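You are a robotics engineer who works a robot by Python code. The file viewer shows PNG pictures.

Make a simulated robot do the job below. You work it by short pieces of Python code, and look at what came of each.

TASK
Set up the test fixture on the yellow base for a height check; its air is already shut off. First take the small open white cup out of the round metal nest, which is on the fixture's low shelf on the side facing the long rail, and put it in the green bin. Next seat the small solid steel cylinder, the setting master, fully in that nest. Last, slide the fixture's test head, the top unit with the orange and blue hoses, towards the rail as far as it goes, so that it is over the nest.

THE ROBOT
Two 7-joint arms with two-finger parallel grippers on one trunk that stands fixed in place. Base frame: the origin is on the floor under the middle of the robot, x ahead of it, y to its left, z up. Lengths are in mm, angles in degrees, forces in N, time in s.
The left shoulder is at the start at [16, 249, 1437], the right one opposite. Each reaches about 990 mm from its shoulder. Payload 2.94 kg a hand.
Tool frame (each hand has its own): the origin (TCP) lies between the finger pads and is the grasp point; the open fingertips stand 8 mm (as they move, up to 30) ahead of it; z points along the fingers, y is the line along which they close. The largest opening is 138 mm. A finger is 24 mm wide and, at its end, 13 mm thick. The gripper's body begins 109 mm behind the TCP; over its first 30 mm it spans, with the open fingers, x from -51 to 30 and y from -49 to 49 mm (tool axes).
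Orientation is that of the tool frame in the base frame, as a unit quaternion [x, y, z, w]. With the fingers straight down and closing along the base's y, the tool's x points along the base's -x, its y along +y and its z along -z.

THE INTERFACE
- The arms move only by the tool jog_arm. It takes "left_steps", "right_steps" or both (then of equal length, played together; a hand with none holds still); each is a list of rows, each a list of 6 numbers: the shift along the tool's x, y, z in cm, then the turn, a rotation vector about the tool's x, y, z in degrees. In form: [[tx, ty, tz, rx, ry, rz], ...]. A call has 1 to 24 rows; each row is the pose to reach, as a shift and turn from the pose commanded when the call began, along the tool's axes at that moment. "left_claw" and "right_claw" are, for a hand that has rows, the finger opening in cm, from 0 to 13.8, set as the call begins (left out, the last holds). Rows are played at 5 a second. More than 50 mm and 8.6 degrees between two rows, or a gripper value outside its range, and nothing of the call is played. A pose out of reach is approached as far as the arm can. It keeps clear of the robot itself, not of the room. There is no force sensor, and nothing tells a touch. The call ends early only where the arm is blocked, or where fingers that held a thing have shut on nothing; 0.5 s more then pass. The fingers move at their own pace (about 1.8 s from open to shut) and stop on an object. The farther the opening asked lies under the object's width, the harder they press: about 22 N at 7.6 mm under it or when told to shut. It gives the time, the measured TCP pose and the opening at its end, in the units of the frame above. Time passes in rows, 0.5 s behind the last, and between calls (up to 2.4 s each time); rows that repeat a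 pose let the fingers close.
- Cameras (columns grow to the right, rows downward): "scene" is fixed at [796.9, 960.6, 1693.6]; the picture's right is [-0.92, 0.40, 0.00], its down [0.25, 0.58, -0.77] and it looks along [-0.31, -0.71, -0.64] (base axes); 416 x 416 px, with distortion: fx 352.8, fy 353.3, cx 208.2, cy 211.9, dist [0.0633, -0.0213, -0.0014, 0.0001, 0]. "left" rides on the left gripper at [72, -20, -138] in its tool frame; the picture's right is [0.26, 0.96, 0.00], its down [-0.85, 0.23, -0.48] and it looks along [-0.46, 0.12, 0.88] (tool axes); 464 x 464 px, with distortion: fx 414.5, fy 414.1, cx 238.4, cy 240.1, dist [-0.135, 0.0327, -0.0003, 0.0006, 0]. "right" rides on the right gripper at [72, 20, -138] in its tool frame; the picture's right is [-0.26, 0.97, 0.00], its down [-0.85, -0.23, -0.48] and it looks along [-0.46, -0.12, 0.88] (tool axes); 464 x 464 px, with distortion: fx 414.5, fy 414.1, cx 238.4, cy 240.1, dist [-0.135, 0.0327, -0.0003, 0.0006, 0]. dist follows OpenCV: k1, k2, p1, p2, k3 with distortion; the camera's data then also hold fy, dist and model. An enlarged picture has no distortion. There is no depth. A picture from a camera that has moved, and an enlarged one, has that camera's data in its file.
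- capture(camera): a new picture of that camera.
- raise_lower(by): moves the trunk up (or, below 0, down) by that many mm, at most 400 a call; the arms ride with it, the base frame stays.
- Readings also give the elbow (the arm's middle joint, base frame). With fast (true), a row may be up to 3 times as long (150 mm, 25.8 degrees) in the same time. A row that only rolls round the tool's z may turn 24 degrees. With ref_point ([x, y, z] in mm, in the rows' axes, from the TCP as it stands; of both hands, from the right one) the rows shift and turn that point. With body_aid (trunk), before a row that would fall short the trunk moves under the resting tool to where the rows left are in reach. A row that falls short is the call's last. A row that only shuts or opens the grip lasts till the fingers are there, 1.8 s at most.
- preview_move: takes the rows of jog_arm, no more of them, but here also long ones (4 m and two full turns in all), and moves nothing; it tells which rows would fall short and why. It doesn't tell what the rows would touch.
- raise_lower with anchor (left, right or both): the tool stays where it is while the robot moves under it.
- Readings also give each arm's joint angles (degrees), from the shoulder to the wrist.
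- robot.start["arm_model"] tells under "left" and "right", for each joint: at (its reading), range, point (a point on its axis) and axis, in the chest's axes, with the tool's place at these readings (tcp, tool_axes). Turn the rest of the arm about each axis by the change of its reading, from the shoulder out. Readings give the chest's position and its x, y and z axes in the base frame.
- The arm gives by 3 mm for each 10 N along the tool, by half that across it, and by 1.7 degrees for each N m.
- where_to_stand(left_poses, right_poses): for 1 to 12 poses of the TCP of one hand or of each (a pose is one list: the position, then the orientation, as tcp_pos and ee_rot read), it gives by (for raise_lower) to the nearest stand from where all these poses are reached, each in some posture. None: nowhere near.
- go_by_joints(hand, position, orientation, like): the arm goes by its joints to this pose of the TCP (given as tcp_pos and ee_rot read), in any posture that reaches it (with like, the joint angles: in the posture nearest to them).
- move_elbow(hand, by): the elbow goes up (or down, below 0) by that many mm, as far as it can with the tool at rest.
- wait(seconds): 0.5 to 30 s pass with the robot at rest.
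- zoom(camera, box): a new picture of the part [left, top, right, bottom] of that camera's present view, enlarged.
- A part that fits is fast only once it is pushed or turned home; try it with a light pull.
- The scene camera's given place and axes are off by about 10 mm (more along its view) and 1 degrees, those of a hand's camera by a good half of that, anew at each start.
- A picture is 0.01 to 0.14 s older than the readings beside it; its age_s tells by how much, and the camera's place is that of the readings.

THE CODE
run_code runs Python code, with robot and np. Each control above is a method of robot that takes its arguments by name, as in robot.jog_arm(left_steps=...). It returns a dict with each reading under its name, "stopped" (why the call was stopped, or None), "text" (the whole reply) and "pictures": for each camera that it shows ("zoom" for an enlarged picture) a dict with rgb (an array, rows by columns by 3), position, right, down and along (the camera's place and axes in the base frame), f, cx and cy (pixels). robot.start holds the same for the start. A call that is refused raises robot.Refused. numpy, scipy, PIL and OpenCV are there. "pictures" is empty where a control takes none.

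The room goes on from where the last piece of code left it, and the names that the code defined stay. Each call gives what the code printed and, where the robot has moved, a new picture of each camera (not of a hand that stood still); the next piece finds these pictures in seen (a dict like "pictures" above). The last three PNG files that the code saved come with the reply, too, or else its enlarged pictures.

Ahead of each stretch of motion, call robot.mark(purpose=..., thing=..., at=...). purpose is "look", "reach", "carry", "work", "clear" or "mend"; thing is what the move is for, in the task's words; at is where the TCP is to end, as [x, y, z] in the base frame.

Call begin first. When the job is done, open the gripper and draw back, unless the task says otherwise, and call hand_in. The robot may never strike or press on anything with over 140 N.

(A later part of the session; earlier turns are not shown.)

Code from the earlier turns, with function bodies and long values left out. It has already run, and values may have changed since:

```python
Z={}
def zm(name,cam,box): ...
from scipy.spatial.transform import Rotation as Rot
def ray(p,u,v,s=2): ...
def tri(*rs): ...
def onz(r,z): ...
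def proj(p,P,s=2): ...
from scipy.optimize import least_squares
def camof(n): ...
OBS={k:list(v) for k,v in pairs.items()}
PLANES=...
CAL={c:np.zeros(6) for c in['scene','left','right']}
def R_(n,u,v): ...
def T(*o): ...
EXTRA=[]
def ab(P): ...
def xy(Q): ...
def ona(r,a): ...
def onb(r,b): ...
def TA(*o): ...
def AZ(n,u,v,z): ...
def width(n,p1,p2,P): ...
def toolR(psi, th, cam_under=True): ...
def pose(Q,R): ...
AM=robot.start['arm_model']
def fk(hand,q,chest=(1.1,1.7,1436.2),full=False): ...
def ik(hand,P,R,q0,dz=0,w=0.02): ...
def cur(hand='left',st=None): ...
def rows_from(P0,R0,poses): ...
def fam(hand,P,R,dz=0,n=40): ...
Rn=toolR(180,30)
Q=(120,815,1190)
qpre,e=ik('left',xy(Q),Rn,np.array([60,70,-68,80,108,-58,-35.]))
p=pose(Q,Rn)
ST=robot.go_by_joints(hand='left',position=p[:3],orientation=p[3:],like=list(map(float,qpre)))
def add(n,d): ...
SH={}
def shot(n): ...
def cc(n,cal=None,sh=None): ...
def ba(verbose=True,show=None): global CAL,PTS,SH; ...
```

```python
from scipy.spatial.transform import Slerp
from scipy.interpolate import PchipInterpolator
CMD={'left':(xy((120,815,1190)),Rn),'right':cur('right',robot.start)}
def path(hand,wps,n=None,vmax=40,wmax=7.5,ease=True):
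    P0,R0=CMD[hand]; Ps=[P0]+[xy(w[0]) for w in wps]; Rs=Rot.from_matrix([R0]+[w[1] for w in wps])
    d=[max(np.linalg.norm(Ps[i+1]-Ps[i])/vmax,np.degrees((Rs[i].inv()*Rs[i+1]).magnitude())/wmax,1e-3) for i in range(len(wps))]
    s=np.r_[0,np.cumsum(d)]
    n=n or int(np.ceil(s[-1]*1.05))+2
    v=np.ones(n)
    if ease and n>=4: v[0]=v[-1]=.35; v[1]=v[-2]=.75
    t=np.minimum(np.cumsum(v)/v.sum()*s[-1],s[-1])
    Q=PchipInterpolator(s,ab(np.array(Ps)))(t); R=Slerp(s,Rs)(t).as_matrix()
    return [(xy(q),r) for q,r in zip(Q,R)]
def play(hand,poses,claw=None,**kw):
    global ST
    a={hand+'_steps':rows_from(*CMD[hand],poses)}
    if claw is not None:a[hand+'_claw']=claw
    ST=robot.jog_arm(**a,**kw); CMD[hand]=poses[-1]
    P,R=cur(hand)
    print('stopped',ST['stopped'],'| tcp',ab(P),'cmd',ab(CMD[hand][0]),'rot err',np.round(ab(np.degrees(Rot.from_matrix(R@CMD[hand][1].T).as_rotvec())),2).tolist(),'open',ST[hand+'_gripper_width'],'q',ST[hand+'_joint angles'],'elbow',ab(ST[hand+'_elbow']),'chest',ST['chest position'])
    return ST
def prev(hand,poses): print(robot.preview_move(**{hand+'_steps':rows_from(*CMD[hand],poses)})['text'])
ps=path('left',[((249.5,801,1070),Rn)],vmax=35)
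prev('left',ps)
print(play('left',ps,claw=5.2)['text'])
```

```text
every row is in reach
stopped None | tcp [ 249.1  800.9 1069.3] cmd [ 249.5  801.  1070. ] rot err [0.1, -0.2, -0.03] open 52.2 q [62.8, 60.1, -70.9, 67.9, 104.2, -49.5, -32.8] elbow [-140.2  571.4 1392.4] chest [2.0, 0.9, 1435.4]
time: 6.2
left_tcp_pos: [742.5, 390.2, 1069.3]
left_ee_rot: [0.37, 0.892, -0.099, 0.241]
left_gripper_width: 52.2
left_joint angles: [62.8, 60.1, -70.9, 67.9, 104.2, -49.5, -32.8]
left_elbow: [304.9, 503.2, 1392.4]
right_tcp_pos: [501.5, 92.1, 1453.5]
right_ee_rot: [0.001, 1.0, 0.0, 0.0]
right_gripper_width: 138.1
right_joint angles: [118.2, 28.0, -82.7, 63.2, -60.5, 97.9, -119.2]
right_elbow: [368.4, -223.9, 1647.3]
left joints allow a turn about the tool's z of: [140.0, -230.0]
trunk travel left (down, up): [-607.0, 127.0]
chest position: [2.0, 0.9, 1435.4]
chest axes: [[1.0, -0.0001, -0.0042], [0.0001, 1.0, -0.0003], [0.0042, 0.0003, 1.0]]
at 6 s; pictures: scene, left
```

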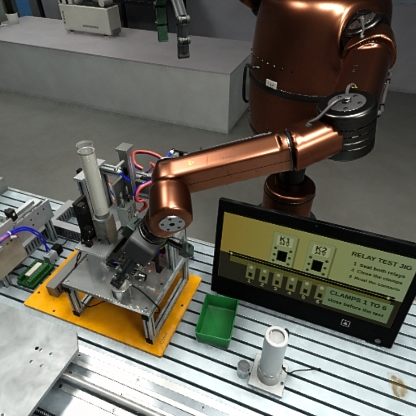

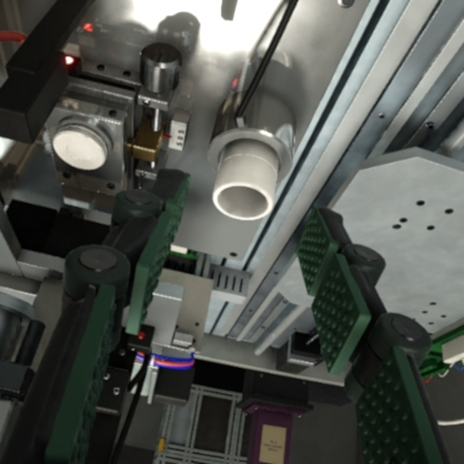

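```python
zm('l2_cup','left',[130,80,360,310])
zm('s2_cup','scene',[95,235,165,305])
Z['l2_all']=seen['left']
zm('s2_grip','scene',[90,180,210,300])
```

```text
at 6 s; pictures: l2_cup.png, s2_cup.png, s2_grip.png
```

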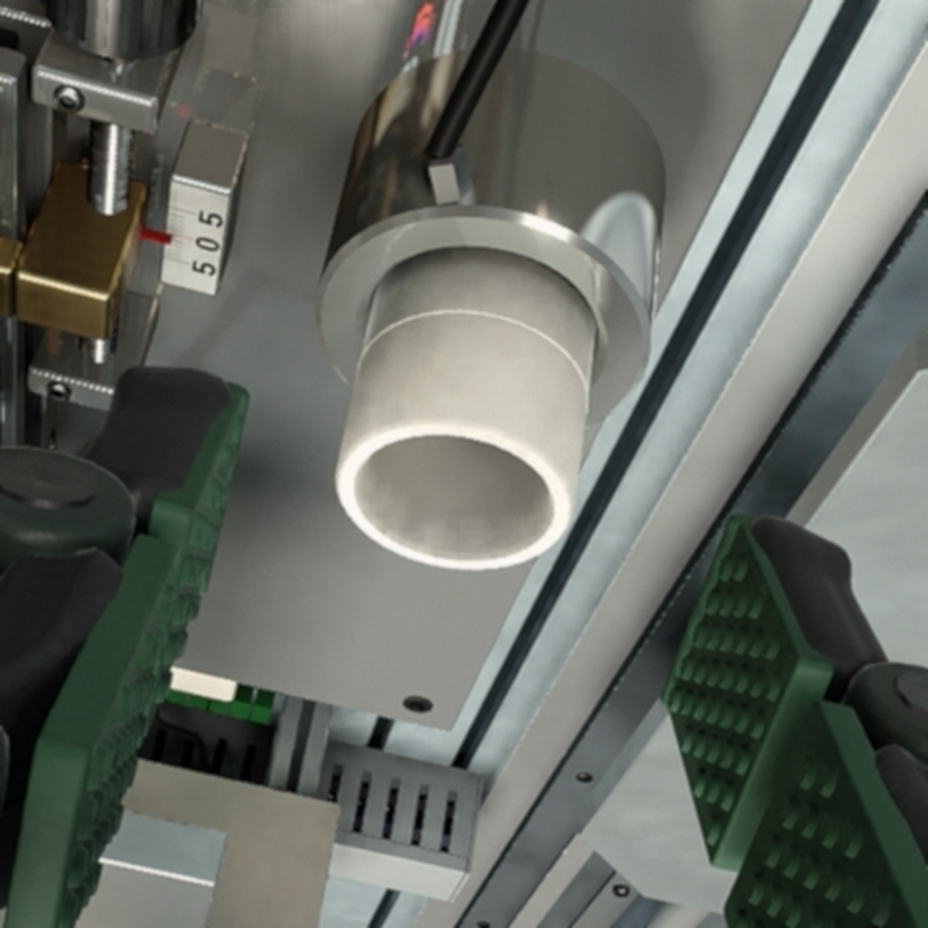

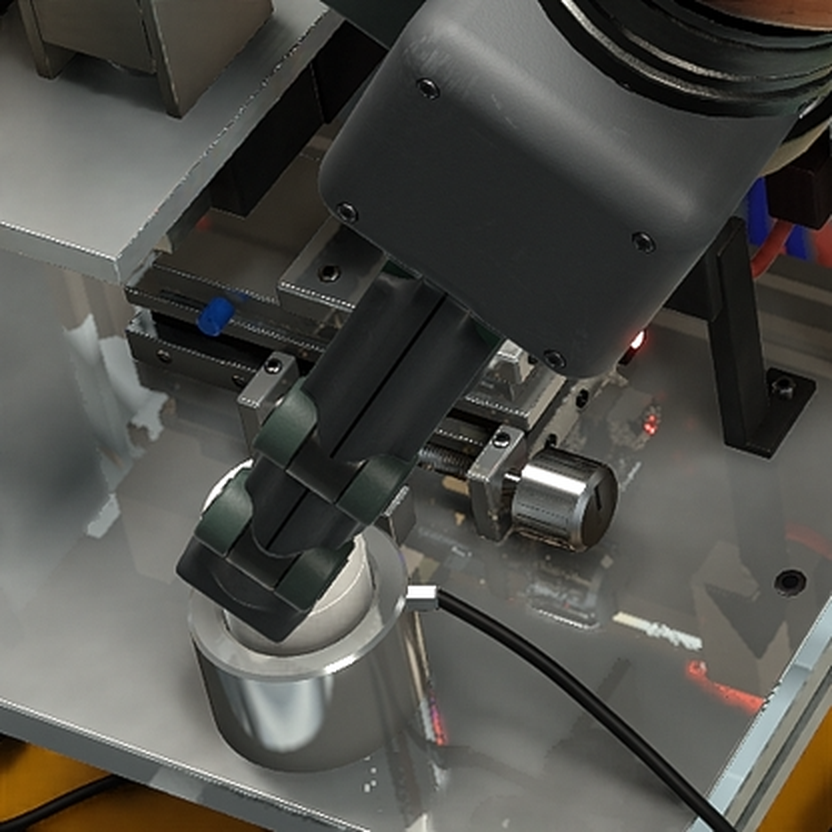

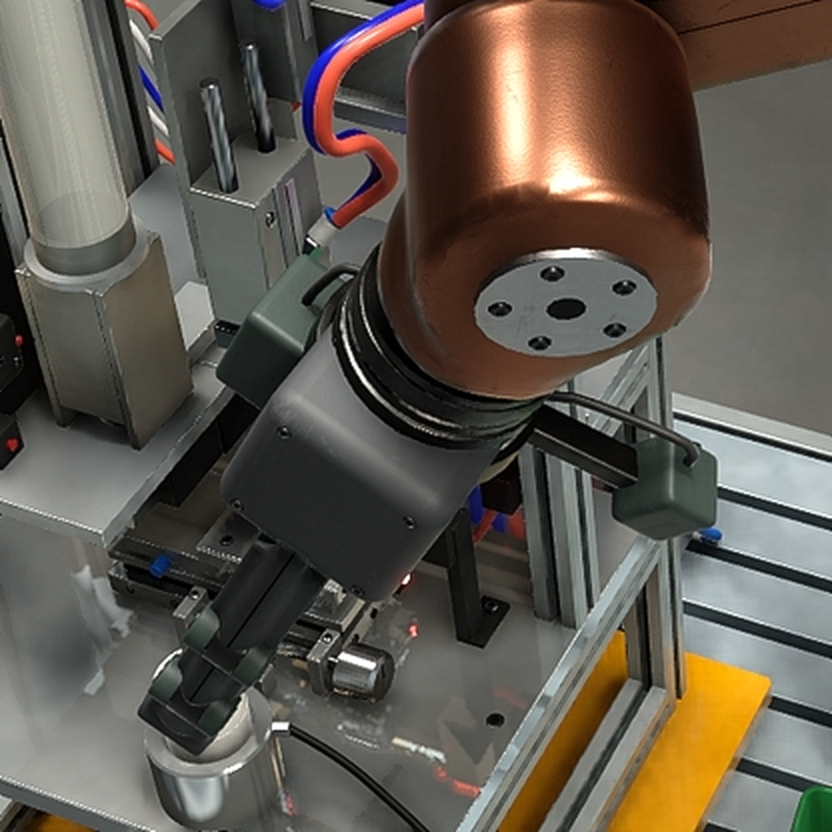

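```python
TP={'l':cur('left',robot.start),'l1':(np.array([662.5, 492.3, 1189.1]),Rot.from_quat([0.368, 0.893, -0.099, 0.24]).as_matrix()),'l2':cur()}
for s,n in [('l','l_cup'),('l1','l1_cup'),('l2','l2_cup')]:
    P,R=TP[s]; p=Z[n]; print(s,R.T@(p['position']-P),np.round(R.T@np.stack([p['right'],p['down'],p['along']],1),4).tolist())
def tray(r,s):
    P,R=TP[s]; return R.T@(r[0]-P),R.T@r[1]
def onax(r,i,v): return r[0]+r[1]*(v-r[0][i])/r[1][i]
for n,u,v,x in [('l1_car',716,528,12),('l1_car',597,735,-12),('l_bin',170,505,12),('l_bin',150,797,-12),('l2_cup',730,515,12),('l2_cup',663,695,-12),('l2_cup',249,389,12),('l2_cup',207,590,-12)]:
    print(n,onax(tray(R_(n,u,v),shot(n)),0,x))
scr=[((550,305),(428,88)),((654,288),(642,241)),((517,434),(347,211)),((617,414),(555,358))]
for a,b in scr: print(onax(tray(R_('s_grip',*a),'l'),1,49),onax(tray(R_('s2_cup',*b),'l2'),1,49))
add('l2_cup',{'cup top':(454,495),'st3':(69,99),'st4':(59,391),'shelf screw3':(417,704)})
ba(show=['cup top','master top','shelf screw'])
```

```text
l [  72.8  -21.4 -139.3] [[0.2602, -0.849, -0.4598], [0.9656, 0.2294, 0.123], [0.0011, -0.476, 0.8794]]
l1 [  71.5  -21.8 -139.5] [[0.2623, -0.8499, -0.4569], [0.965, 0.2304, 0.1253], [-0.0012, -0.4739, 0.8807]]
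l2 [  72.5  -19.9 -137.8] [[0.2636, -0.8484, -0.4591], [0.9646, 0.2326, 0.124], [0.0017, -0.4755, 0.8797]]
l1_car [12.  64.8 -0.8]
l1_car [-12.   66.    1.6]
l_bin [ 12.  -70.    1.9]
l_bin [-12.  -70.1   2.2]
l2_cup [12.  25.3 23.4]
l2_cup [-12.   26.4  26.1]
l2_cup [ 12.  -26.5  23.8]
l2_cup [-12.  -26.2  24.6]
[ -26.6   49.  -169.1] [ -22.4   49.  -168.7]
[  14.6   49.  -168.9] [  19.    49.  -168.8]
[ -26.8   49.  -127.8] [ -22.4   49.  -127.2]
[  14.7   49.  -127.6] [  19.4   49.  -127.6]
scene [10.1, 0.81, -4.29, -0.16, 0.06, -0.23] [2.93, 2.61, 4.62, 0.15, 0.17, 0.17]
left [-0.39, -1.25, 3.99, 0.2, -0.43, -0.13] [2.08, 2.74, 2.47, 0.12, 0.17, 0.16]
right [-2.43, 5.91, -2.37, 0.03, 0.09, 0.15] [2.8, 2.38, 2.72, 0.16, 0.22, 0.21]
l [-0.0, -0.01, 0.07, 0.0, 0.04, -0.01]
l1 [0.07, -0.15, 0.06, 0.03, -0.08, 0.01]
l2 [-0.07, 0.14, -0.1, -0.02, 0.01, -0.0]
r [-0.04, 0.07, -0.02, 0.0, 0.01, 0.01]
cup top [ 279.6  801.7 1025.6] [0.4, 0.4, 0.1, 0.2] [1.8 2.4 3.5]
shelf screw [199.3 820.7 968.7] [0.2, 0.1, 0.2, 0.2] [1.8 2.5 3.7]
master top [-51.7 811.4 859.7] [0.1, 0.1] [2.1 2.7 4.1]
at 6 s; pictures: none, as the robot has not moved
```

```python
SCR={'l':('s_grip',[a for a,b in scr]),'l2':('s2_cup',[b for a,b in scr])}
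def ex_scr(P,cal,sh):
    M=[]
    for s,(n,uv) in SCR.items():
        c=cc(n,cal,sh); M.append(np.mean([onax(tray(ray(c,*a),s),1,49) for a in uv],0))
    M=np.array(M); return np.r_[M[:,0]/0.8,(M[:,2]-M[:,2].mean())/0.8]
# nominal mount (mean of the three readings)
MR=Rot.from_matrix([TP[s][1].T@np.stack([Z[n]['right'],Z[n]['down'],Z[n]['along']],1) for s,n in [('l','l_cup'),('l1','l1_cup'),('l2','l2_cup')]]).mean().as_matrix()
MP=np.array([72.3,-19.7,-138.])
def camtool(n):
    p=Z[n]; Rc=np.stack([p['right'],p['down'],p['along']],1); R=Rc@MR.T; return p['position']-R@MP,R
def hray(c,n,u,v):
    P,R=camtool(n); r=ray(c,u,v); return R.T@(r[0]-P),R.T@r[1]
FT=[(('l1_car',716,528),('l_bin',170,505),12),(('l1_car',597,735),('l_bin',150,797),-12),(('l2_cup',730,515),('l2_cup',249,389),12)]
def ex_f(P,cal,sh):
    r=[]
    for a,b,x in FT:
        A=onax(hray(cc(a[0],cal,{}),*a),0,x);B=onax(hray(cc(b[0],cal,{}),*b),0,x)
        r+=[(A[1]+B[1])/1.0,(A[2]-B[2])/1.5]
    return r
EXTRA[:]=[ex_scr,ex_f]
ba(show=['cup top','master top','shelf screw','tower top'])
print(ex_scr(PTS,CAL,SH))
for a,b,x in FT: print(onax(hray(cc(a[0],CAL,{}),*a),0,x),onax(hray(cc(b[0],CAL,{}),*b),0,x))
```

```text
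scene [12.09, 2.49, -4.02, -0.08, -0.0, -0.1] [1.82, 2.29, 1.26, 0.14, 0.14, 0.13]
left [-1.28, -2.79, 4.31, 0.16, -0.49, -0.06] [0.53, 1.64, 1.73, 0.11, 0.13, 0.11]
right [-3.12, 3.57, -2.5, -0.05, 0.01, 0.22] [2.61, 1.86, 2.06, 0.15, 0.21, 0.18]
l [0.42, -0.22, -0.02, -0.0, 0.08, -0.01]
l1 [0.08, -0.05, 0.1, 0.04, -0.07, -0.01]
l2 [-0.13, 0.23, -0.05, -0.02, 0.01, -0.01]
r [-0.05, 0.05, -0.02, -0.0, 0.0, 0.01]
cup top [ 280.   800.4 1024.2] [0.5, 0.4, 0.1, 0.2] [1.1 1.2 2.4]
shelf screw [199.7 819.5 967.1] [0.1, 0.2, 0.2, 0.2] [1.2 1.1 2.6]
master top [-51.6 810.6 857.7] [0.0, 0.0] [1.4 1.1 3.1]
tower top [-111.6  792.6  994.3] [0.1, 0.1] [1.3 0.9 2.8]
[-1.   0.5 -0.1  0.1]
[12.  70.5  8.6] [ 12.  -70.2   8.7]
[-12.   70.5   9.1] [-12.  -69.9   7.8]
[12.  26.7 29.9] [ 12.  -26.9  30.8]
at 6 s; pictures: none, as the robot has not moved
```

```python
print('nest',[ (z,AZ('s_cup',357,421,z), AZ('l2_cup',484,325,z)) for z in (994,996,998)])
ps=path('left',[((270.3,800.5,1033),Rn)],n=5)
play('left',ps)
play('left',[CMD['left']],claw=2.4)
zm('l3_cup','left',[130,80,360,310])
zm('s3_cup','scene',[95,245,165,315])
```

```text
nest [(994, array([280.8, 799.6, 994. ]), array([280.8, 800.8, 994. ])), (996, array([279.7, 800.8, 996. ]), array([278.7, 800.5, 996. ])), (998, array([278.5, 802.1, 998. ]), array([276.6, 800.2, 998. ]))]
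stopped None | tcp [ 269.8  800.7 1034.1] cmd [ 270.3  800.5 1033. ] rot err [0.1, -0.2, -0.03] open 52.2 q [61.6, 54.0, -70.2, 60.8, 103.5, -48.7, -35.4] elbow [-108.9  567.4 1367.6] chest [1.9, 1.0, 1435.4]
stopped None | tcp [ 269.5  800.6 1034. ] cmd [ 270.3  800.5 1033. ] rot err [0.1, -0.2, -0.03] open 30.1 q [61.5, 54.1, -70.1, 60.9, 103.5, -48.6, -35.4] elbow [-110.7  564.8 1368.3] chest [2.1, 1.0, 1435.4]
at 9 s; pictures: scene, left, l3_cup.png, s3_cup.png
```

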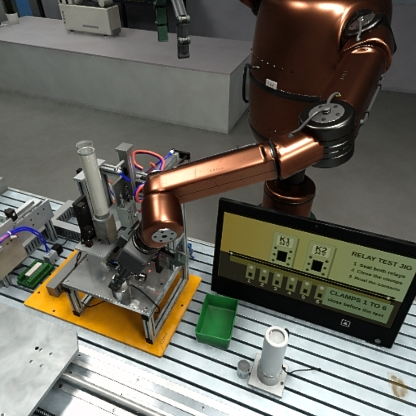

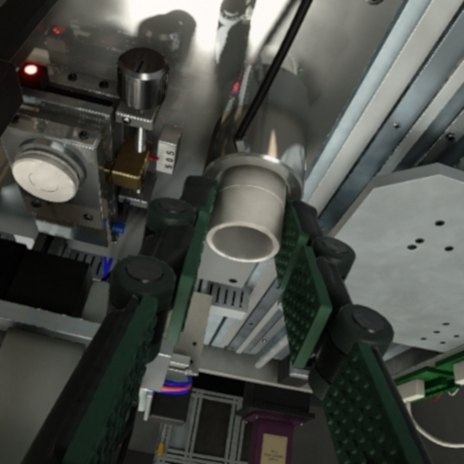

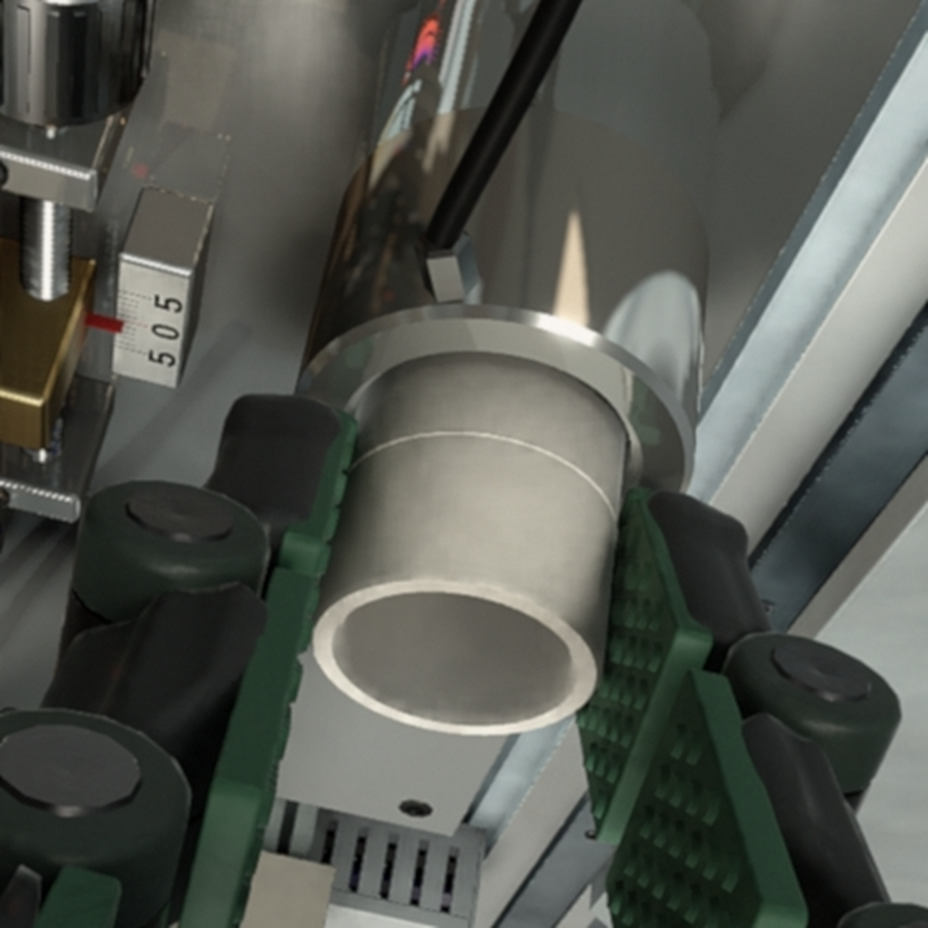

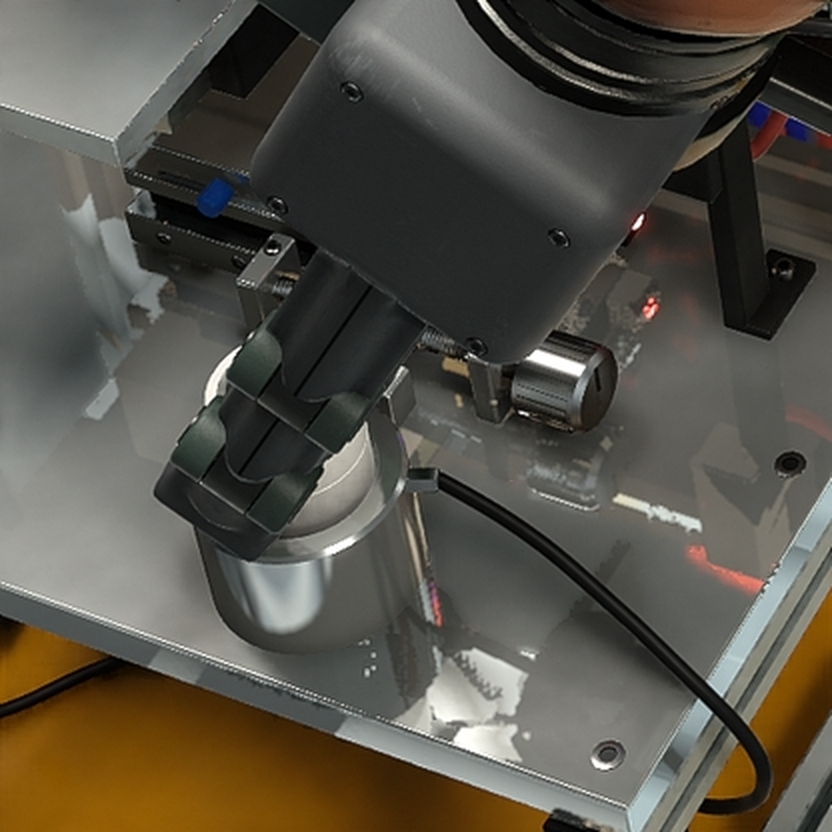

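```python
TP['l3']=cur()
robot.mark(purpose='carry',thing='small open white cup',at=list(map(float,xy((50,711,885)))))
ps=path('left',[((270.3,800.5,1088),Rn)],n=7)
play('left',ps)
TP['l4']=cur()
zm('l4_cup','left',[130,40,360,270])
zm('s4_cup','scene',[90,240,160,310])
```

```text
stopped None | tcp [ 269.5  800.7 1088.1] cmd [ 270.3  800.5 1088. ] rot err [0.1, -0.2, -0.03] open 30.1 q [65.1, 58.3, -70.7, 66.1, 103.8, -51.3, -31.5] elbow [-124.7  573.  1400.8] chest [2.0, 1.0, 1436.1]
at 11 s; pictures: scene, left, l4_cup.png, s4_cup.png
```

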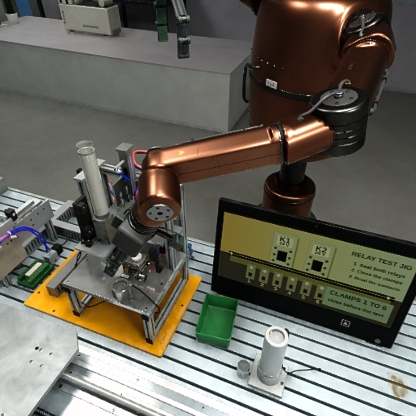

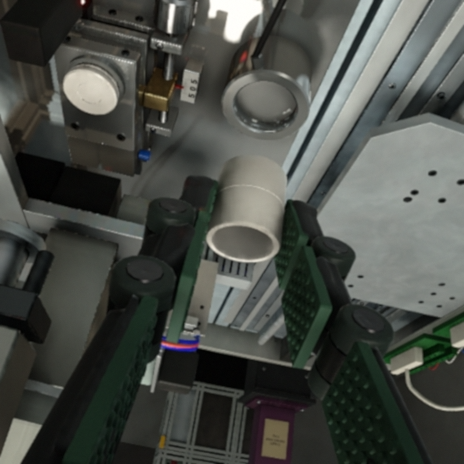

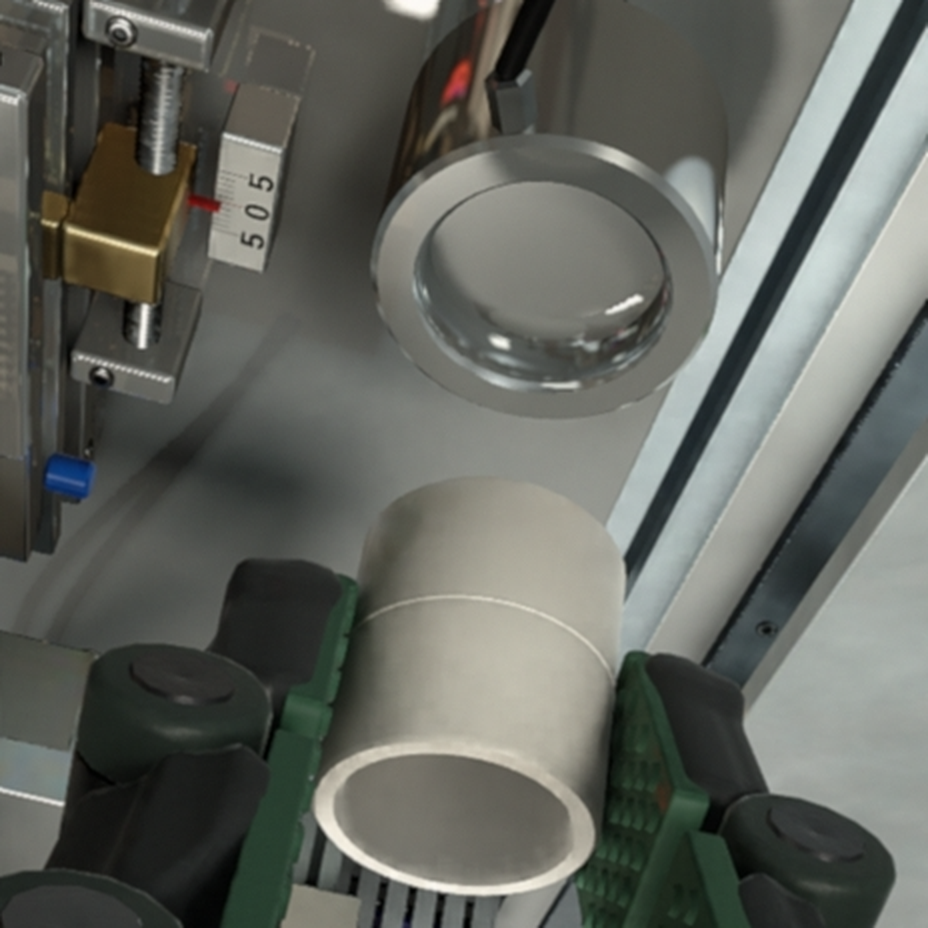

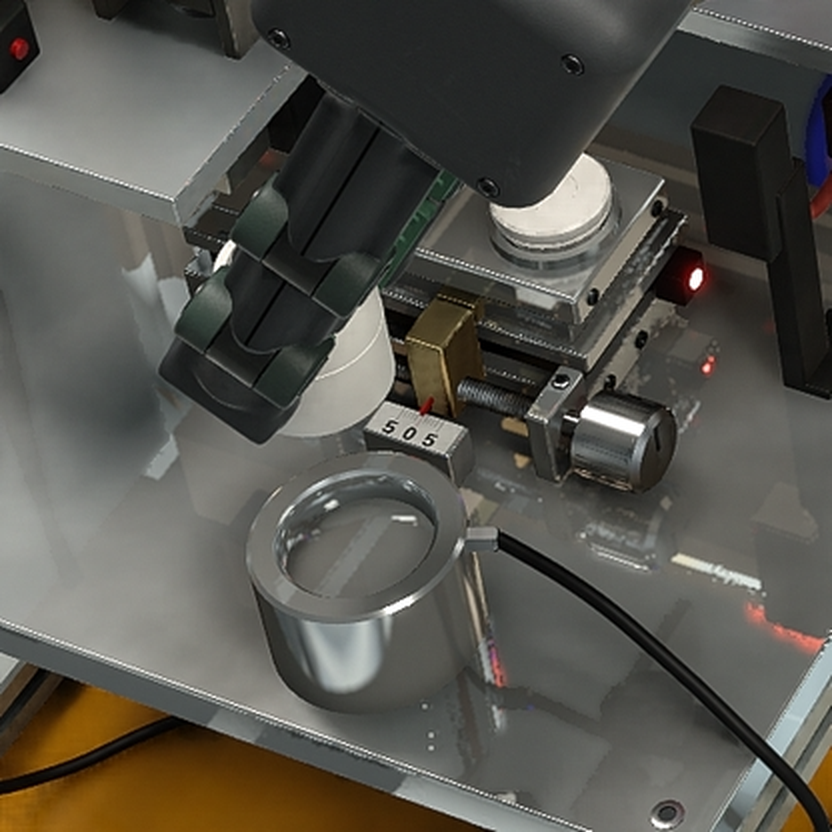

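```python
add('l4_cup',{'st3':(122,32),'st4':(101,377)})
add('l3_cup',{'shelf screw3':(415,807)})
SCR['l3']=('s3_cup',[(350,90),(559,238),(277,204),(476,346)])
ba(show=['cup top','master top','shelf screw','tower top','bin1','bin2','bin3','bin4','y hole','plate c1','plate c3','top screw','rod1'])
def fitcirc(obs,x0):
    def f(x):
        return [np.linalg.norm(AZ(n,u,v,x[2])[:2]-x[:2])-x[3] for n,uv in obs for u,v in uv]
    s=least_squares(f,x0); return s.x,np.abs(s.fun).max()
print('bore',fitcirc([('l4_cup',[(412,272),(540,181),(676,295),(555,393),(450,208),(635,215),(450,352),(645,360)]),('s4_cup',[(272,540),(358,470),(440,528),(350,599),(300,490),(415,578)])],[280,800,996,16]))
print('outer',fitcirc([('l4_cup',[(371,268),(535,136),(717,295),(560,418),(420,175),(670,185),(420,362),(670,385)]),('s4_cup',[(246,545),(365,450),(467,528),(350,620)])],[280,800,996,22]))
for z in (990,988,986): print('floor',z,[np.linalg.norm(AZ('l4_cup',u,v,z)[:2]-[280,800.5]) for u,v in[(540,340),(480,322),(610,332)]],np.linalg.norm(AZ('s4_cup',370,497,z)[:2]-[280,800.5]))
for z in (1044,1042,1040): print('cup bottom',z,np.linalg.norm(AZ('l4_cup',500,478,z)[:2]-[280,800.5]),np.linalg.norm(AZ('s4_cup',320,436,z)[:2]-[280,800.5]))
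print('master bottom',[(z,AZ('s_mast',186,574,z)) for z in (816,819,822)])
print('bin floor',TA(('s_bin',478,354),('l_bin',421,250)))
```

```text
scene [11.92, 2.58, -4.12, -0.05, 0.0, -0.06] [1.74, 2.27, 1.2, 0.13, 0.14, 0.12]
left [-1.17, -2.68, 4.27, 0.16, -0.53, -0.07] [0.5, 1.42, 1.71, 0.11, 0.13, 0.11]
right [-3.24, 3.57, -2.94, -0.07, -0.03, 0.23] [2.56, 1.84, 2.02, 0.15, 0.2, 0.17]
l [0.42, -0.21, -0.03, -0.0, 0.07, -0.0]
l1 [0.01, 0.04, 0.18, 0.02, -0.09, -0.02]
l2 [-0.29, 0.38, -0.0, -0.04, -0.02, -0.02]
l3 [0.21, 0.03, 0.0, -0.01, 0.05, -0.0]
l4 [-0.02, -0.27, -0.11, 0.05, -0.0, 0.01]
r [-0.05, 0.05, -0.02, -0.0, -0.0, 0.01]
cup top [ 280.3  800.2 1024.4] [0.5, 0.4, 0.1, 0.2] [1.1 1.1 2.1]
shelf screw [200.  819.3 967.3] [0.1, 0.2, 0.2, 0.2] [1.1 1.  2.3]
master top [-51.1 810.6 857.7] [0.0, 0.0] [1.3 1.  2.8]
tower top [-111.3  792.6  994.3] [0.1, 0.1] [1.2 0.9 2.6]
plate c1 [-69.9 751.9 829. ] [0.1, 0.1] [1.3 1.1 2.9]
plate c3 [-152.4  834.3  828.7] [0.1, 0.1] [1.5 1.1 3. ]
y hole [169.4 693.  831.2] [0.4, 0.2, 0.4] [1.2 1.4 2.8]
top screw [ 199.7  606.4 1206.6] [0.1, 0.1, 0.1] [0.8 1.5 2. ]
bin1 [107.2 655.5 868.6] [0.4, 0.6, 1.0] [1.1 1.3 2.7]
bin2 [ 18.3 643.  871.2] [0.5, 0.5] [1.2 1.3 3. ]
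bin3 [  1.8 765.  868.1] [0.7, 0.7] [1.3 1.1 2.9]
bin4 [ 90.  777.8 867.1] [0.4, 0.4] [1.2 1.2 2.8]
rod1 [ 281.   730.6 1234.5] [0.3, 0.3] [0.8 1.2 1.8]
bore (array([280. , 800.7, 998. ,  17.2]), np.float64(1.0933062882846087))
outer (array([279.6, 800.6, 997.9,  22.4]), np.float64(0.7799034454214073))
floor 990 [np.float64(14.811211508887705), np.float64(15.419560540522232), np.float64(15.38280882420134)] 16.120463556201543
floor 988 [np.float64(16.567802113565538), np.float64(16.97810867282942), np.float64(16.781971335749187)] 17.818940625092587
floor 986 [np.float64(18.32471877661559), np.float64(18.56945247844385), np.float64(18.23707534667083)] 19.52729833585021
cup bottom 1044 13.097321603133405 13.130743475921287
cup bottom 1042 11.035781556075447 11.355337664008845
cup bottom 1040 8.981980077404472 9.593836400336695
master bottom [(816, array([-50.8, 808.5, 816. ])), (819, array([-51.1, 810. , 819. ])), (822, array([-51.3, 811.5, 822. ]))]
bin floor (array([ 99.8, 659.9, 824.7]), [0.8, 0.8])
at 11 s; pictures: none, as the robot has not moved
```

```python
def dik(hand,q,P,R,ch):
    rg=np.array(AM[hand]['range']); q=np.array(q,float)
    for it in range(12):
        p,r=fk(hand,q,ch); e=np.r_[P-p,300*Rot.from_matrix(R@r.T).as_rotvec()]
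        if np.linalg.norm(e)<0.05:break
        J=[]
        for i in range(7):
            d=q.copy();d[i]+=.1;p2,r2=fk(hand,d,ch);J.append(np.r_[p2-p,300*Rot.from_matrix(r2@r.T).as_rotvec()]/.1)
        J=np.array(J).T; dq=J.T@np.linalg.solve(J@J.T+0.02*np.eye(6),e); q=np.clip(q+dq/max(1,np.abs(dq).max()/6),rg[:,0],rg[:,1])
    return q,np.linalg.norm(e)
def sim(seq,q=None,hand='left'):
    q=np.array(ST[hand+'_joint angles']) if q is None else q; P,R=CMD[hand]; dz0=0
    for nm,Q,R1,dz in seq:
        sl=Slerp([0,1],Rot.from_matrix([R,R1])); em=0
        for t in np.linspace(0,1,9)[1:]:
            ch=np.array(ST['chest position'])+[0,0,dz0+(dz-dz0)*t]
            q,e=dik(hand,q,P+(xy(Q)-P)*t,sl(t).as_matrix(),ch); em=max(em,e)
        pts=fk(hand,q,ch,True)[2]; print(' ',nm,q,round(em,1),'elb',ab(pts[3]),'wr',ab(pts[5])); P,R,dz0=xy(Q),R1,dz
def over(c,z,psi,off=10.5): return (c[0]+off*np.cos(np.radians(psi)),c[1]+off*np.sin(np.radians(psi)),z)
M=(-51.1,810.6);N=(280,800.5);B=(54,710)
for dz in (0,-80):
  for psi in (-8,16):
    print('top',dz,psi)
    Rm=toolR(psi,30,False);Rb=toolR(188,30)
    sim([('bin hi',over(B,950,188),Rb,0),('bin',over(B,869,188),Rb,dz),('up',over(B,935,188),Rb,dz),('m hi',over(M,930,psi,30),Rm,dz),('m',over(M,868,psi),Rm,dz),('m hi',over(M,950,psi,40),Rm,dz),('mid',(90,805,1060),toolR(98,0,False),dz),('n hi',over(N,1070,180),toolR(180,30,False),dz),('n',over(N,1038,180),toolR(180,30,False),dz),('back',(170,800,1250),toolR(180,30,False),dz),('head',(270,690,1335),toolR(180,30,False),dz),('head2',(270,772,1335),toolR(180,30,False),dz)])
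```

```text
top 0 -8
  bin hi [ 41.4  82.3 -80.6 100.6  85.9 -20.  -11.7] 0.0 elb [-309.   539.2 1407.4] wr [ -83.6  690.7 1172.6]
  bin [ 37.8  73.  -81.9  89.5  88.3 -15.8 -18. ] 0.0 elb [-281.8  540.5 1350.6] wr [ -83.6  690.7 1091.6]
  up [ 40.7  80.7 -81.   98.8  85.6 -19.1 -12.2] 0.0 elb [-304.4  540.2 1397.4] wr [ -83.6  690.7 1157.6]
  m hi [ 61.1  50.2 -96.2  54.8  82.4 -77.2 -30.5] 0.0 elb [ -95.6  560.4 1342.9] wr [ 105.9  788.6 1152.6]
  m [ 55.7  41.6 -96.2  38.3  83.3 -71.7 -37.4] 0.0 elb [ -68.7  534.6 1287.9] wr [  86.5  791.3 1090.6]
  m hi [ 63.   51.6 -96.   57.7  82.7 -79.1 -29.3] 0.0 elb [ -97.2  564.3 1356.6] wr [ 115.8  787.2 1172.6]
  mid [ 68.3  66.1 -83.3  72.9  95.7 -69.8  72.6] 0.0 elb [-162.5  578.  1433.5] wr [  90.  805. 1317.]
  n hi [ 67.8  57.6 -78.5  64.2 109.6 -47.2 145.8] 0.0 elb [-113.1  575.3 1408.3] wr [ 141.   800.5 1292.6]
  n [ 65.6  54.9 -78.1  60.7 109.8 -45.7 143.3] 0.0 elb [-103.7  571.8 1389.1] wr [ 141.   800.5 1260.6]
  back [ 76.6  79.8 -75.5  82.9 114.4 -59.3 149.6] 0.0 elb [-226.7  564.9 1508.7] wr [  41.5  800.  1472.6]
  head [ 89.3  76.7 -77.9  97.7 107.5 -60.6 172. ] 10.2 elb [-193.8  562.5 1550.7] wr [ 141.5  690.  1557.6]
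  head2 [ 88.2  70.2 -76.5  77.3 112.2 -65.8 159.1] 0.4 elb [-153.6  569.1 1538. ] wr [ 141.5  772.  1557.6]
top 0 16
  bin hi [ 41.4  82.3 -80.6 100.6  85.9 -20.  -11.7] 0.0 elb [-309.   539.2 1407.4] wr [ -83.6  690.7 1172.6]
  bin [ 37.8  73.  -81.9  89.5  88.3 -15.8 -18. ] 0.0 elb [-281.8  540.5 1350.6] wr [ -83.6  690.7 1091.6]
  up [ 40.7  80.7 -81.   98.8  85.6 -19.1 -12.2] 0.0 elb [-304.4  540.2 1397.4] wr [ -83.6  690.7 1157.6]
  m hi [ 60.1  33.9 -88.2  15.5  89.9 -84.6 -34.7] 16.9 elb [ -10.6  518.6 1294.1] wr [  92.7  835.4 1160.5]
  m [ 55.5  32.9 -88.7  15.5  89.6 -79.1 -33.6] 29.5 elb [ -22.9  508.6 1265.9] wr [  70.4  817.  1107.4]
  m hi [ 61.8  34.  -88.3  15.5  89.5 -86.6 -34.7] 27.4 elb [  -5.   520.6 1303.7] wr [ 103.5  839.3 1178.9]
  mid [ 94.8 -23.  -69.1   2.  102.6 -92.7 -56.7] 1059.5 elb [ 232.1  204.  1411.6] wr [ 566.2  316.5 1344. ]
  n hi [ 125.8  -23.   -72.9    2.   100.8  -85.8 -172. ] 1196.4 elb [ 221.   133.2 1546.4] wr [ 562.4  184.8 1644.4]
  n [ 167.1  -23.   -88.7    2.    88.9 -108.8 -172. ] 1104.3 elb [ 127.2   -5.6 1646.1] wr [ 352.9 -127.1 1897.5]
  back [ 151.4  -23.   -66.7    2.   111.4  -94.1 -172. ] 1076.3 elb [ 166.6   45.  1626.9] wr [ 474.6   13.5 1807.9]
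  head [ 138.5  -23.  -100.1    2.    81.1  -90.5 -172. ] 944.0 elb [ 205.1  101.4 1580.5] wr [ 505.3   74.6 1775.5]
  head2 [ 147.   -23.   -80.8    2.   103.  -110.5 -172. ] 726.9 elb [ 182.1   64.9 1611.2] wr [ 485.    41.2 1802.3]
top -80 -8
  bin hi [ 41.4  82.3 -80.6 100.6  85.9 -20.  -11.7] 0.0 elb [-309.   539.2 1407.4] wr [ -83.6  690.7 1172.6]
  bin [ 41.3  82.2 -80.6 100.4  85.8 -20.  -11.7] 0.0 elb [-308.7  539.3 1326.7] wr [ -83.6  690.7 1091.6]
  up [ 44.9  88.9 -78.5 107.2  89.1 -24.6 -11.2] 0.0 elb [-326.7  532.  1368.9] wr [ -83.6  690.7 1157.6]
  m hi [ 65.4  59.3 -92.2  68.   81.2 -84.7 -27.6] 0.0 elb [-132.7  574.6 1314.4] wr [ 105.9  788.6 1152.6]
  m [ 60.4  55.  -93.2  60.4  80.1 -78.9 -29.7] 0.0 elb [-123.4  566.6 1275.8] wr [  86.6  791.3 1090.6]
  m hi [ 67.1  59.9 -91.8  69.4  81.8 -86.7 -27.2] 0.0 elb [-131.3  576.  1325. ] wr [ 115.8  787.2 1172.6]
  mid [ 72.1  70.4 -78.6  76.8  96.4 -78.   73.6] 0.0 elb [-178.6  576.9 1385.5] wr [  90.  805. 1317.]
  n hi [ 71.6  62.4 -74.7  69.9 107.4 -53.6 150.8] 0.0 elb [-132.   578.6 1363.1] wr [ 141.   800.5 1292.6]
  n [ 69.4  60.6 -75.1  68.2 107.1 -51.3 149.4] 0.0 elb [-126.7  577.7 1347. ] wr [ 141.   800.5 1260.6]
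  back [ 80.9  80.4 -69.9  80.7 114.2 -68.9 151.7] 0.0 elb [-225.3  561.6 1448.5] wr [  41.5  800.  1472.6]
  head [ 93.1  75.7 -71.4  92.6 110.2 -70.8 172. ] 8.6 elb [-185.   558.7 1488.4] wr [ 141.5  690.  1557.6]
  head2 [ 92.7  68.6 -70.9  71.5 111.8 -75.8 159.3] 0.0 elb [-140.   564.  1479.6] wr [ 141.5  772.  1557.6]
top -80 16
  bin hi [ 41.4  82.3 -80.6 100.6  85.9 -20.  -11.7] 0.0 elb [-309.   539.2 1407.4] wr [ -83.6  690.7 1172.6]
  bin [ 41.3  82.2 -80.6 100.4  85.8 -20.  -11.7] 0.0 elb [-308.7  539.3 1326.7] wr [ -83.6  690.7 1091.6]
  up [ 44.9  88.9 -78.5 107.2  89.1 -24.6 -11.2] 0.0 elb [-326.7  532.  1368.9] wr [ -83.6  690.7 1157.6]
  m hi [ 65.7  46.1 -90.   35.3  91.6 -91.2 -26.8] 0.0 elb [ -56.2  556.8 1277.6] wr [ 101.2  854.3 1152.6]
  m [ 60.3  39.7 -88.   24.4  89.4 -86.5 -31.5] 3.3 elb [ -39.6  536.7 1230.8] wr [  81.1  845.1 1092.1]
  m hi [ 66.8  46.1 -87.7  35.1  89.8 -93.7 -26.9] 1.8 elb [ -52.1  557.6 1285.1] wr [ 110.9  857.1 1172.6]
  mid [ 72.1  70.4 -78.6  76.8  96.4 -78.   73.6] 0.0 elb [-178.6  576.9 1385.5] wr [  90.  805. 1317.]
  n hi [ 71.6  62.4 -74.7  69.9 107.4 -53.6 150.8] 0.0 elb [-132.   578.6 1363.1] wr [ 141.   800.5 1292.6]
  n [ 69.4  60.6 -75.1  68.2 107.1 -51.3 149.4] 0.0 elb [-126.7  577.7 1347. ] wr [ 141.   800.5 1260.6]
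  back [ 80.9  80.4 -69.9  80.7 114.2 -68.9 151.7] 0.0 elb [-225.3  561.6 1448.5] wr [  41.5  800.  1472.6]
  head [ 93.2  75.7 -71.4  92.6 110.2 -70.8 172. ] 8.6 elb [-185.   558.7 1488.4] wr [ 141.5  690.  1557.6]
  head2 [ 92.7  68.6 -70.9  71.5 111.8 -75.8 159.3] 0.0 elb [-140.   564.  1479.6] wr [ 141.5  772.  1557.6]
at 11 s; pictures: none, as the robot has not moved
```

```python
ps=path('left',[((160,778,1070),Rn),((55,720,965),Rn),((43.5,716,915),Rn),((43.5,716,867.5),Rn)],vmax=34)
for P,R in ps: print(ab(P))
prev('left',ps)
play('left',ps)
TP['l5']=cur()
zm('l5_cup','left',[110,40,390,320])
zm('s5_cup','scene',[180,270,270,360])
```

```text
[ 258.7  799.  1087.8]
[ 234.4  795.4 1086. ]
[ 203.9  789.6 1081.2]
[ 176.1  782.7 1074.7]
[ 151.1  774.8 1066.7]
[ 126.7  763.4 1053.2]
[ 103.3  749.7 1034.1]
[  82.4  736.2 1011.3]
[ 65.3 725.4 986.5]
[ 53.6 719.5 961.4]
[ 45.2 716.6 931.8]
[ 43.5 716.  901.2]
[ 43.5 716.  878.3]
[ 43.5 716.  867.5]
every row is in reach
stopped None | tcp [ 42.6 716.7 866.6] cmd [ 43.5 716.  867.5] rot err [0.1, -0.2, -0.03] open 30.1 q [35.6, 70.5, -73.4, 82.5, 106.8, -25.1, -45.6] elbow [-275.4  540.6 1337.3] chest [1.9, 0.5, 1435.5]
at 14 s; pictures: scene, left, l5_cup.png, s5_cup.png
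```

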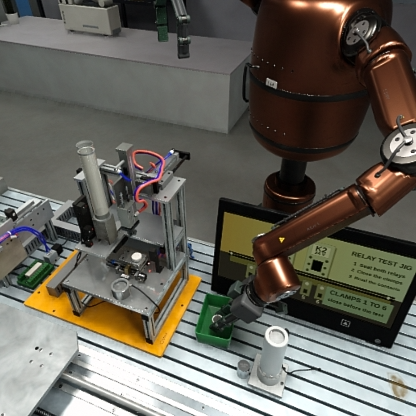

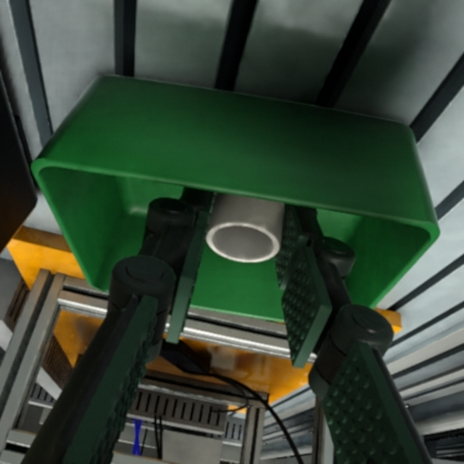

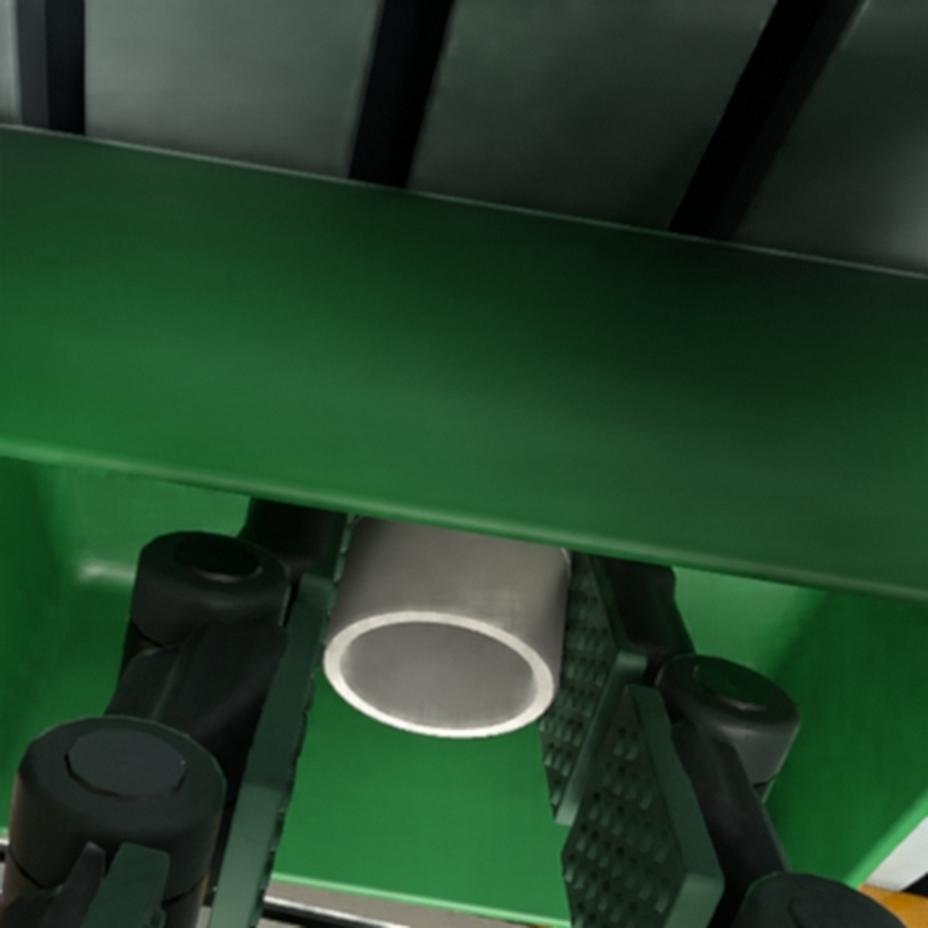

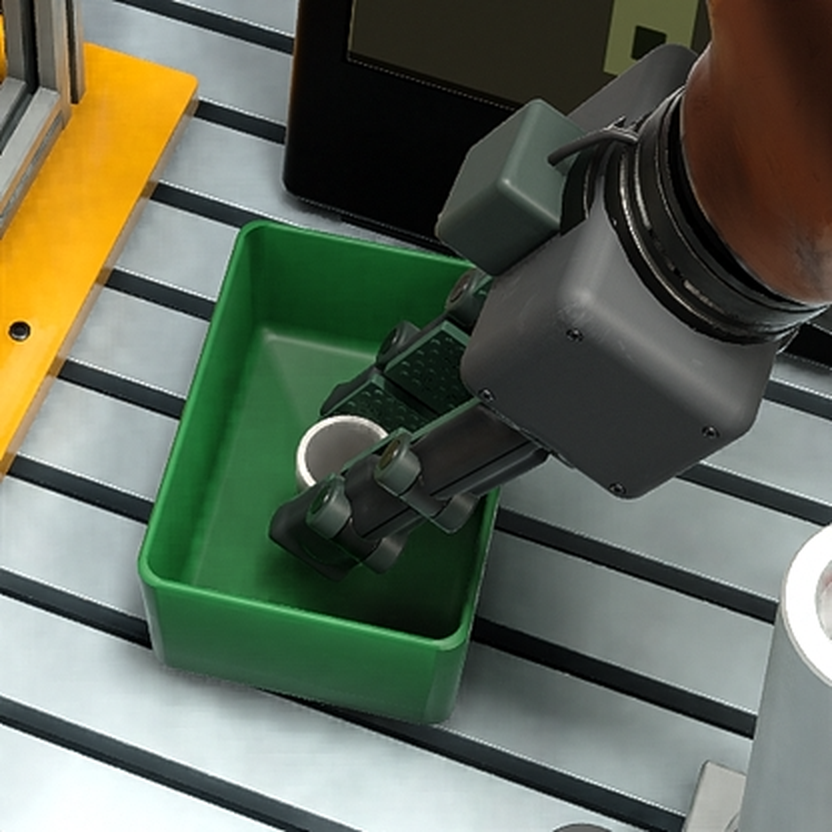

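```python
def boxpts(lo,hi,s=5):
    g=np.meshgrid(*[np.linspace(l,h,max(2,int((h-l)/s)+1)) for l,h in zip(lo,hi)]); return np.stack([x.ravel() for x in g],1)
def grip_pts(w):
    G={}
    G['finger']=np.vstack([boxpts((-12,w/2,-5),(12,w/2+13,31),3),boxpts((-16,w/2,-60),(16,w/2+22,8),4),boxpts((-14,10,-115),(14,w/2+22,-60))])
    G['finger']=np.vstack([G['finger'],G['finger']*[1,-1,1]])
    G['body']=np.vstack([boxpts((-30,-49,-180),(30,49,-112),8),boxpts((-52,-20,-170),(-30,20,-125),8)])
    G['cam']=np.vstack([boxpts((55,-38,-175),(100,-2,-128),8),boxpts((25,-25,-195),(80,5,-160),8)])
    G['wrist']=boxpts((-42,-42,-300),(42,42,-180),14)
    return G
def sbox(Q,lo,hi):
    d=np.maximum(np.array(lo)-Q,Q-np.array(hi)); return np.linalg.norm(np.maximum(d,0),axis=1)+np.minimum(d.max(1),0)
def scyl(Q,c,r,z0,z1):
    d=np.stack([np.linalg.norm(Q[:,:2]-c,axis=1)-r,np.maximum(z0-Q[:,2],Q[:,2]-z1)],1); return np.linalg.norm(np.maximum(d,0),axis=1)+np.minimum(d.max(1),0)
OB={'tower':lambda Q:np.minimum(scyl(Q,(-111.3,792.8),25.5,819,995),scyl(Q,(-111.3,792.8),30,819,856)),
'plate':lambda Q:sbox(Q,(-152,752,819),(-70,834,829)),
'bin':lambda Q:sbox(Q,(0,642,819),(108,779,869)),
'mon':lambda Q:np.minimum(sbox(Q,(-350,520,819),(115,612,960)),sbox(Q,(-350,520,819),(115,585,1132))),
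'shelf':lambda Q:sbox(Q,(186,590,819),(440,830,968)),
'frame':lambda Q:sbox(Q,(184,592,819),(440,695,1208)),
'head':lambda Q:sbox(Q,(240,660,1095),(305,745,1328)),
'mid':lambda Q:sbox(Q,(320,690,1050),(440,783,1062)),
'tube':lambda Q:scyl(Q,(349,727),19,1060,1340),
'rail':lambda Q:sbox(Q,(-400,890,819),(900,1200,912))}
def clear(poses,w,skip=()):
    G=grip_pts(w)
    for P,R in poses:
        res=[]
        for g,pts in G.items():
            Q=ab(P+pts@R.T)
            res+=[(round(float(f(Q).min())),g,k) for k,f in OB.items() if k not in skip]
        print(ab(P),sorted(res)[:3])
PSI=-8; Rm=toolR(PSI,30,False)
Qm=np.array(over(M,867,PSI)); Qpre=Qm-ab(Rm[:,2])*52
sl=Slerp([0,1],Rot.from_matrix([Rn,Rm]))
ps=path('left',[((43.5,716,915),Rn),((35,745,945),sl(.35).as_matrix()),(Qpre,Rm)],vmax=34,wmax=7)
clear(ps,46); clear([(xy(Qm),Rm)],46); prev('left',ps+[(xy(Qm),Rm)])
```

```text
[ 43.5 716.  880.6] [(-21, 'finger', 'bin'), (28, 'wrist', 'tower'), (32, 'body', 'tower')]
[ 43.5 716.  905.3] [(3, 'finger', 'bin'), (43, 'body', 'tower'), (47, 'cam', 'tower')]
[ 43.2 717.3 922.7] [(20, 'finger', 'bin'), (52, 'cam', 'tower'), (57, 'body', 'tower')]
[ 41.2 725.2 934.8] [(32, 'finger', 'bin'), (50, 'cam', 'tower'), (68, 'finger', 'mon')]
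[ 38.  736.3 942.7] [(40, 'finger', 'bin'), (58, 'cam', 'tower'), (79, 'finger', 'mon')]
[ 34.4 746.5 945. ] [(43, 'finger', 'bin'), (69, 'cam', 'tower'), (89, 'finger', 'mon')]
[ 29.7 755.7 944.6] [(44, 'finger', 'bin'), (79, 'cam', 'tower'), (92, 'finger', 'rail')]
[ 23.5 765.  943. ] [(41, 'finger', 'bin'), (83, 'finger', 'rail'), (87, 'cam', 'tower')]
[ 15.9 774.6 939.7] [(37, 'finger', 'bin'), (73, 'finger', 'rail'), (82, 'wrist', 'frame')]
[  7.1 784.3 934.1] [(31, 'finger', 'bin'), (62, 'finger', 'rail'), (63, 'wrist', 'frame')]
[ -2.8 794.3 925.5] [(24, 'finger', 'bin'), (50, 'finger', 'rail'), (52, 'wrist', 'frame')]
[-11.  801.9 916.8] [(23, 'finger', 'bin'), (41, 'finger', 'rail'), (48, 'finger', 'tower')]
[-15.  805.5 912. ] [(26, 'finger', 'bin'), (37, 'finger', 'rail'), (42, 'finger', 'tower')]
[-40.7 809.1 867. ] [(12, 'finger', 'tower'), (14, 'finger', 'plate'), (22, 'finger', 'bin')]
every row is in reach
at 14 s; pictures: scene
```

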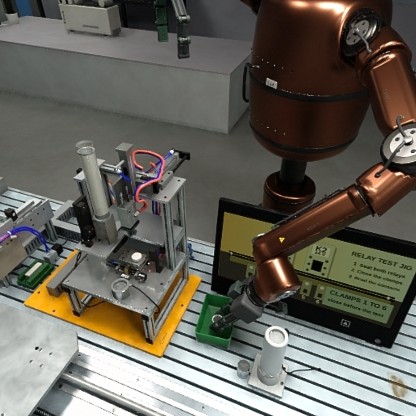

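```python
SCR['l5']=('s5_cup',[(575,334),(711,432),(486,395),(617,489)])
robot.mark(purpose='clear',thing='small open white cup',at=list(map(float,xy((43.5,716,920)))))
play('left',[CMD['left']],claw=4.6)
robot.mark(purpose='reach',thing='setting master (small solid steel cylinder)',at=list(map(float,xy(Qm))))
play('left',ps)
TP['l6']=cur()
zm('l6_m','left',[130,130,360,360])
zm('s6_m','scene',[185,285,305,405])
```

```text
stopped None | tcp [ 44.1 715.9 867. ] cmd [ 43.5 716.  867.5] rot err [-0.0, -0.24, -0.06] open 46.2 q [35.7, 70.6, -73.3, 82.5, 106.9, -25.2, -45.7] elbow [-274.8  536.7 1333.9] chest [1.7, 0.4, 1435.5]
stopped None | tcp [-14.1 805.1 911.5] cmd [-15.  805.5 912. ] rot err [0.0, 0.17, -0.02] open 46.2 q [59.5, 46.4, -95.0, 49.0, 81.8, -76.6, -32.3] elbow [ -78.1  550.7 1322.8] chest [1.9, 0.3, 1435.5]
at 18 s; pictures: scene, left, l6_m.png, s6_m.png
```

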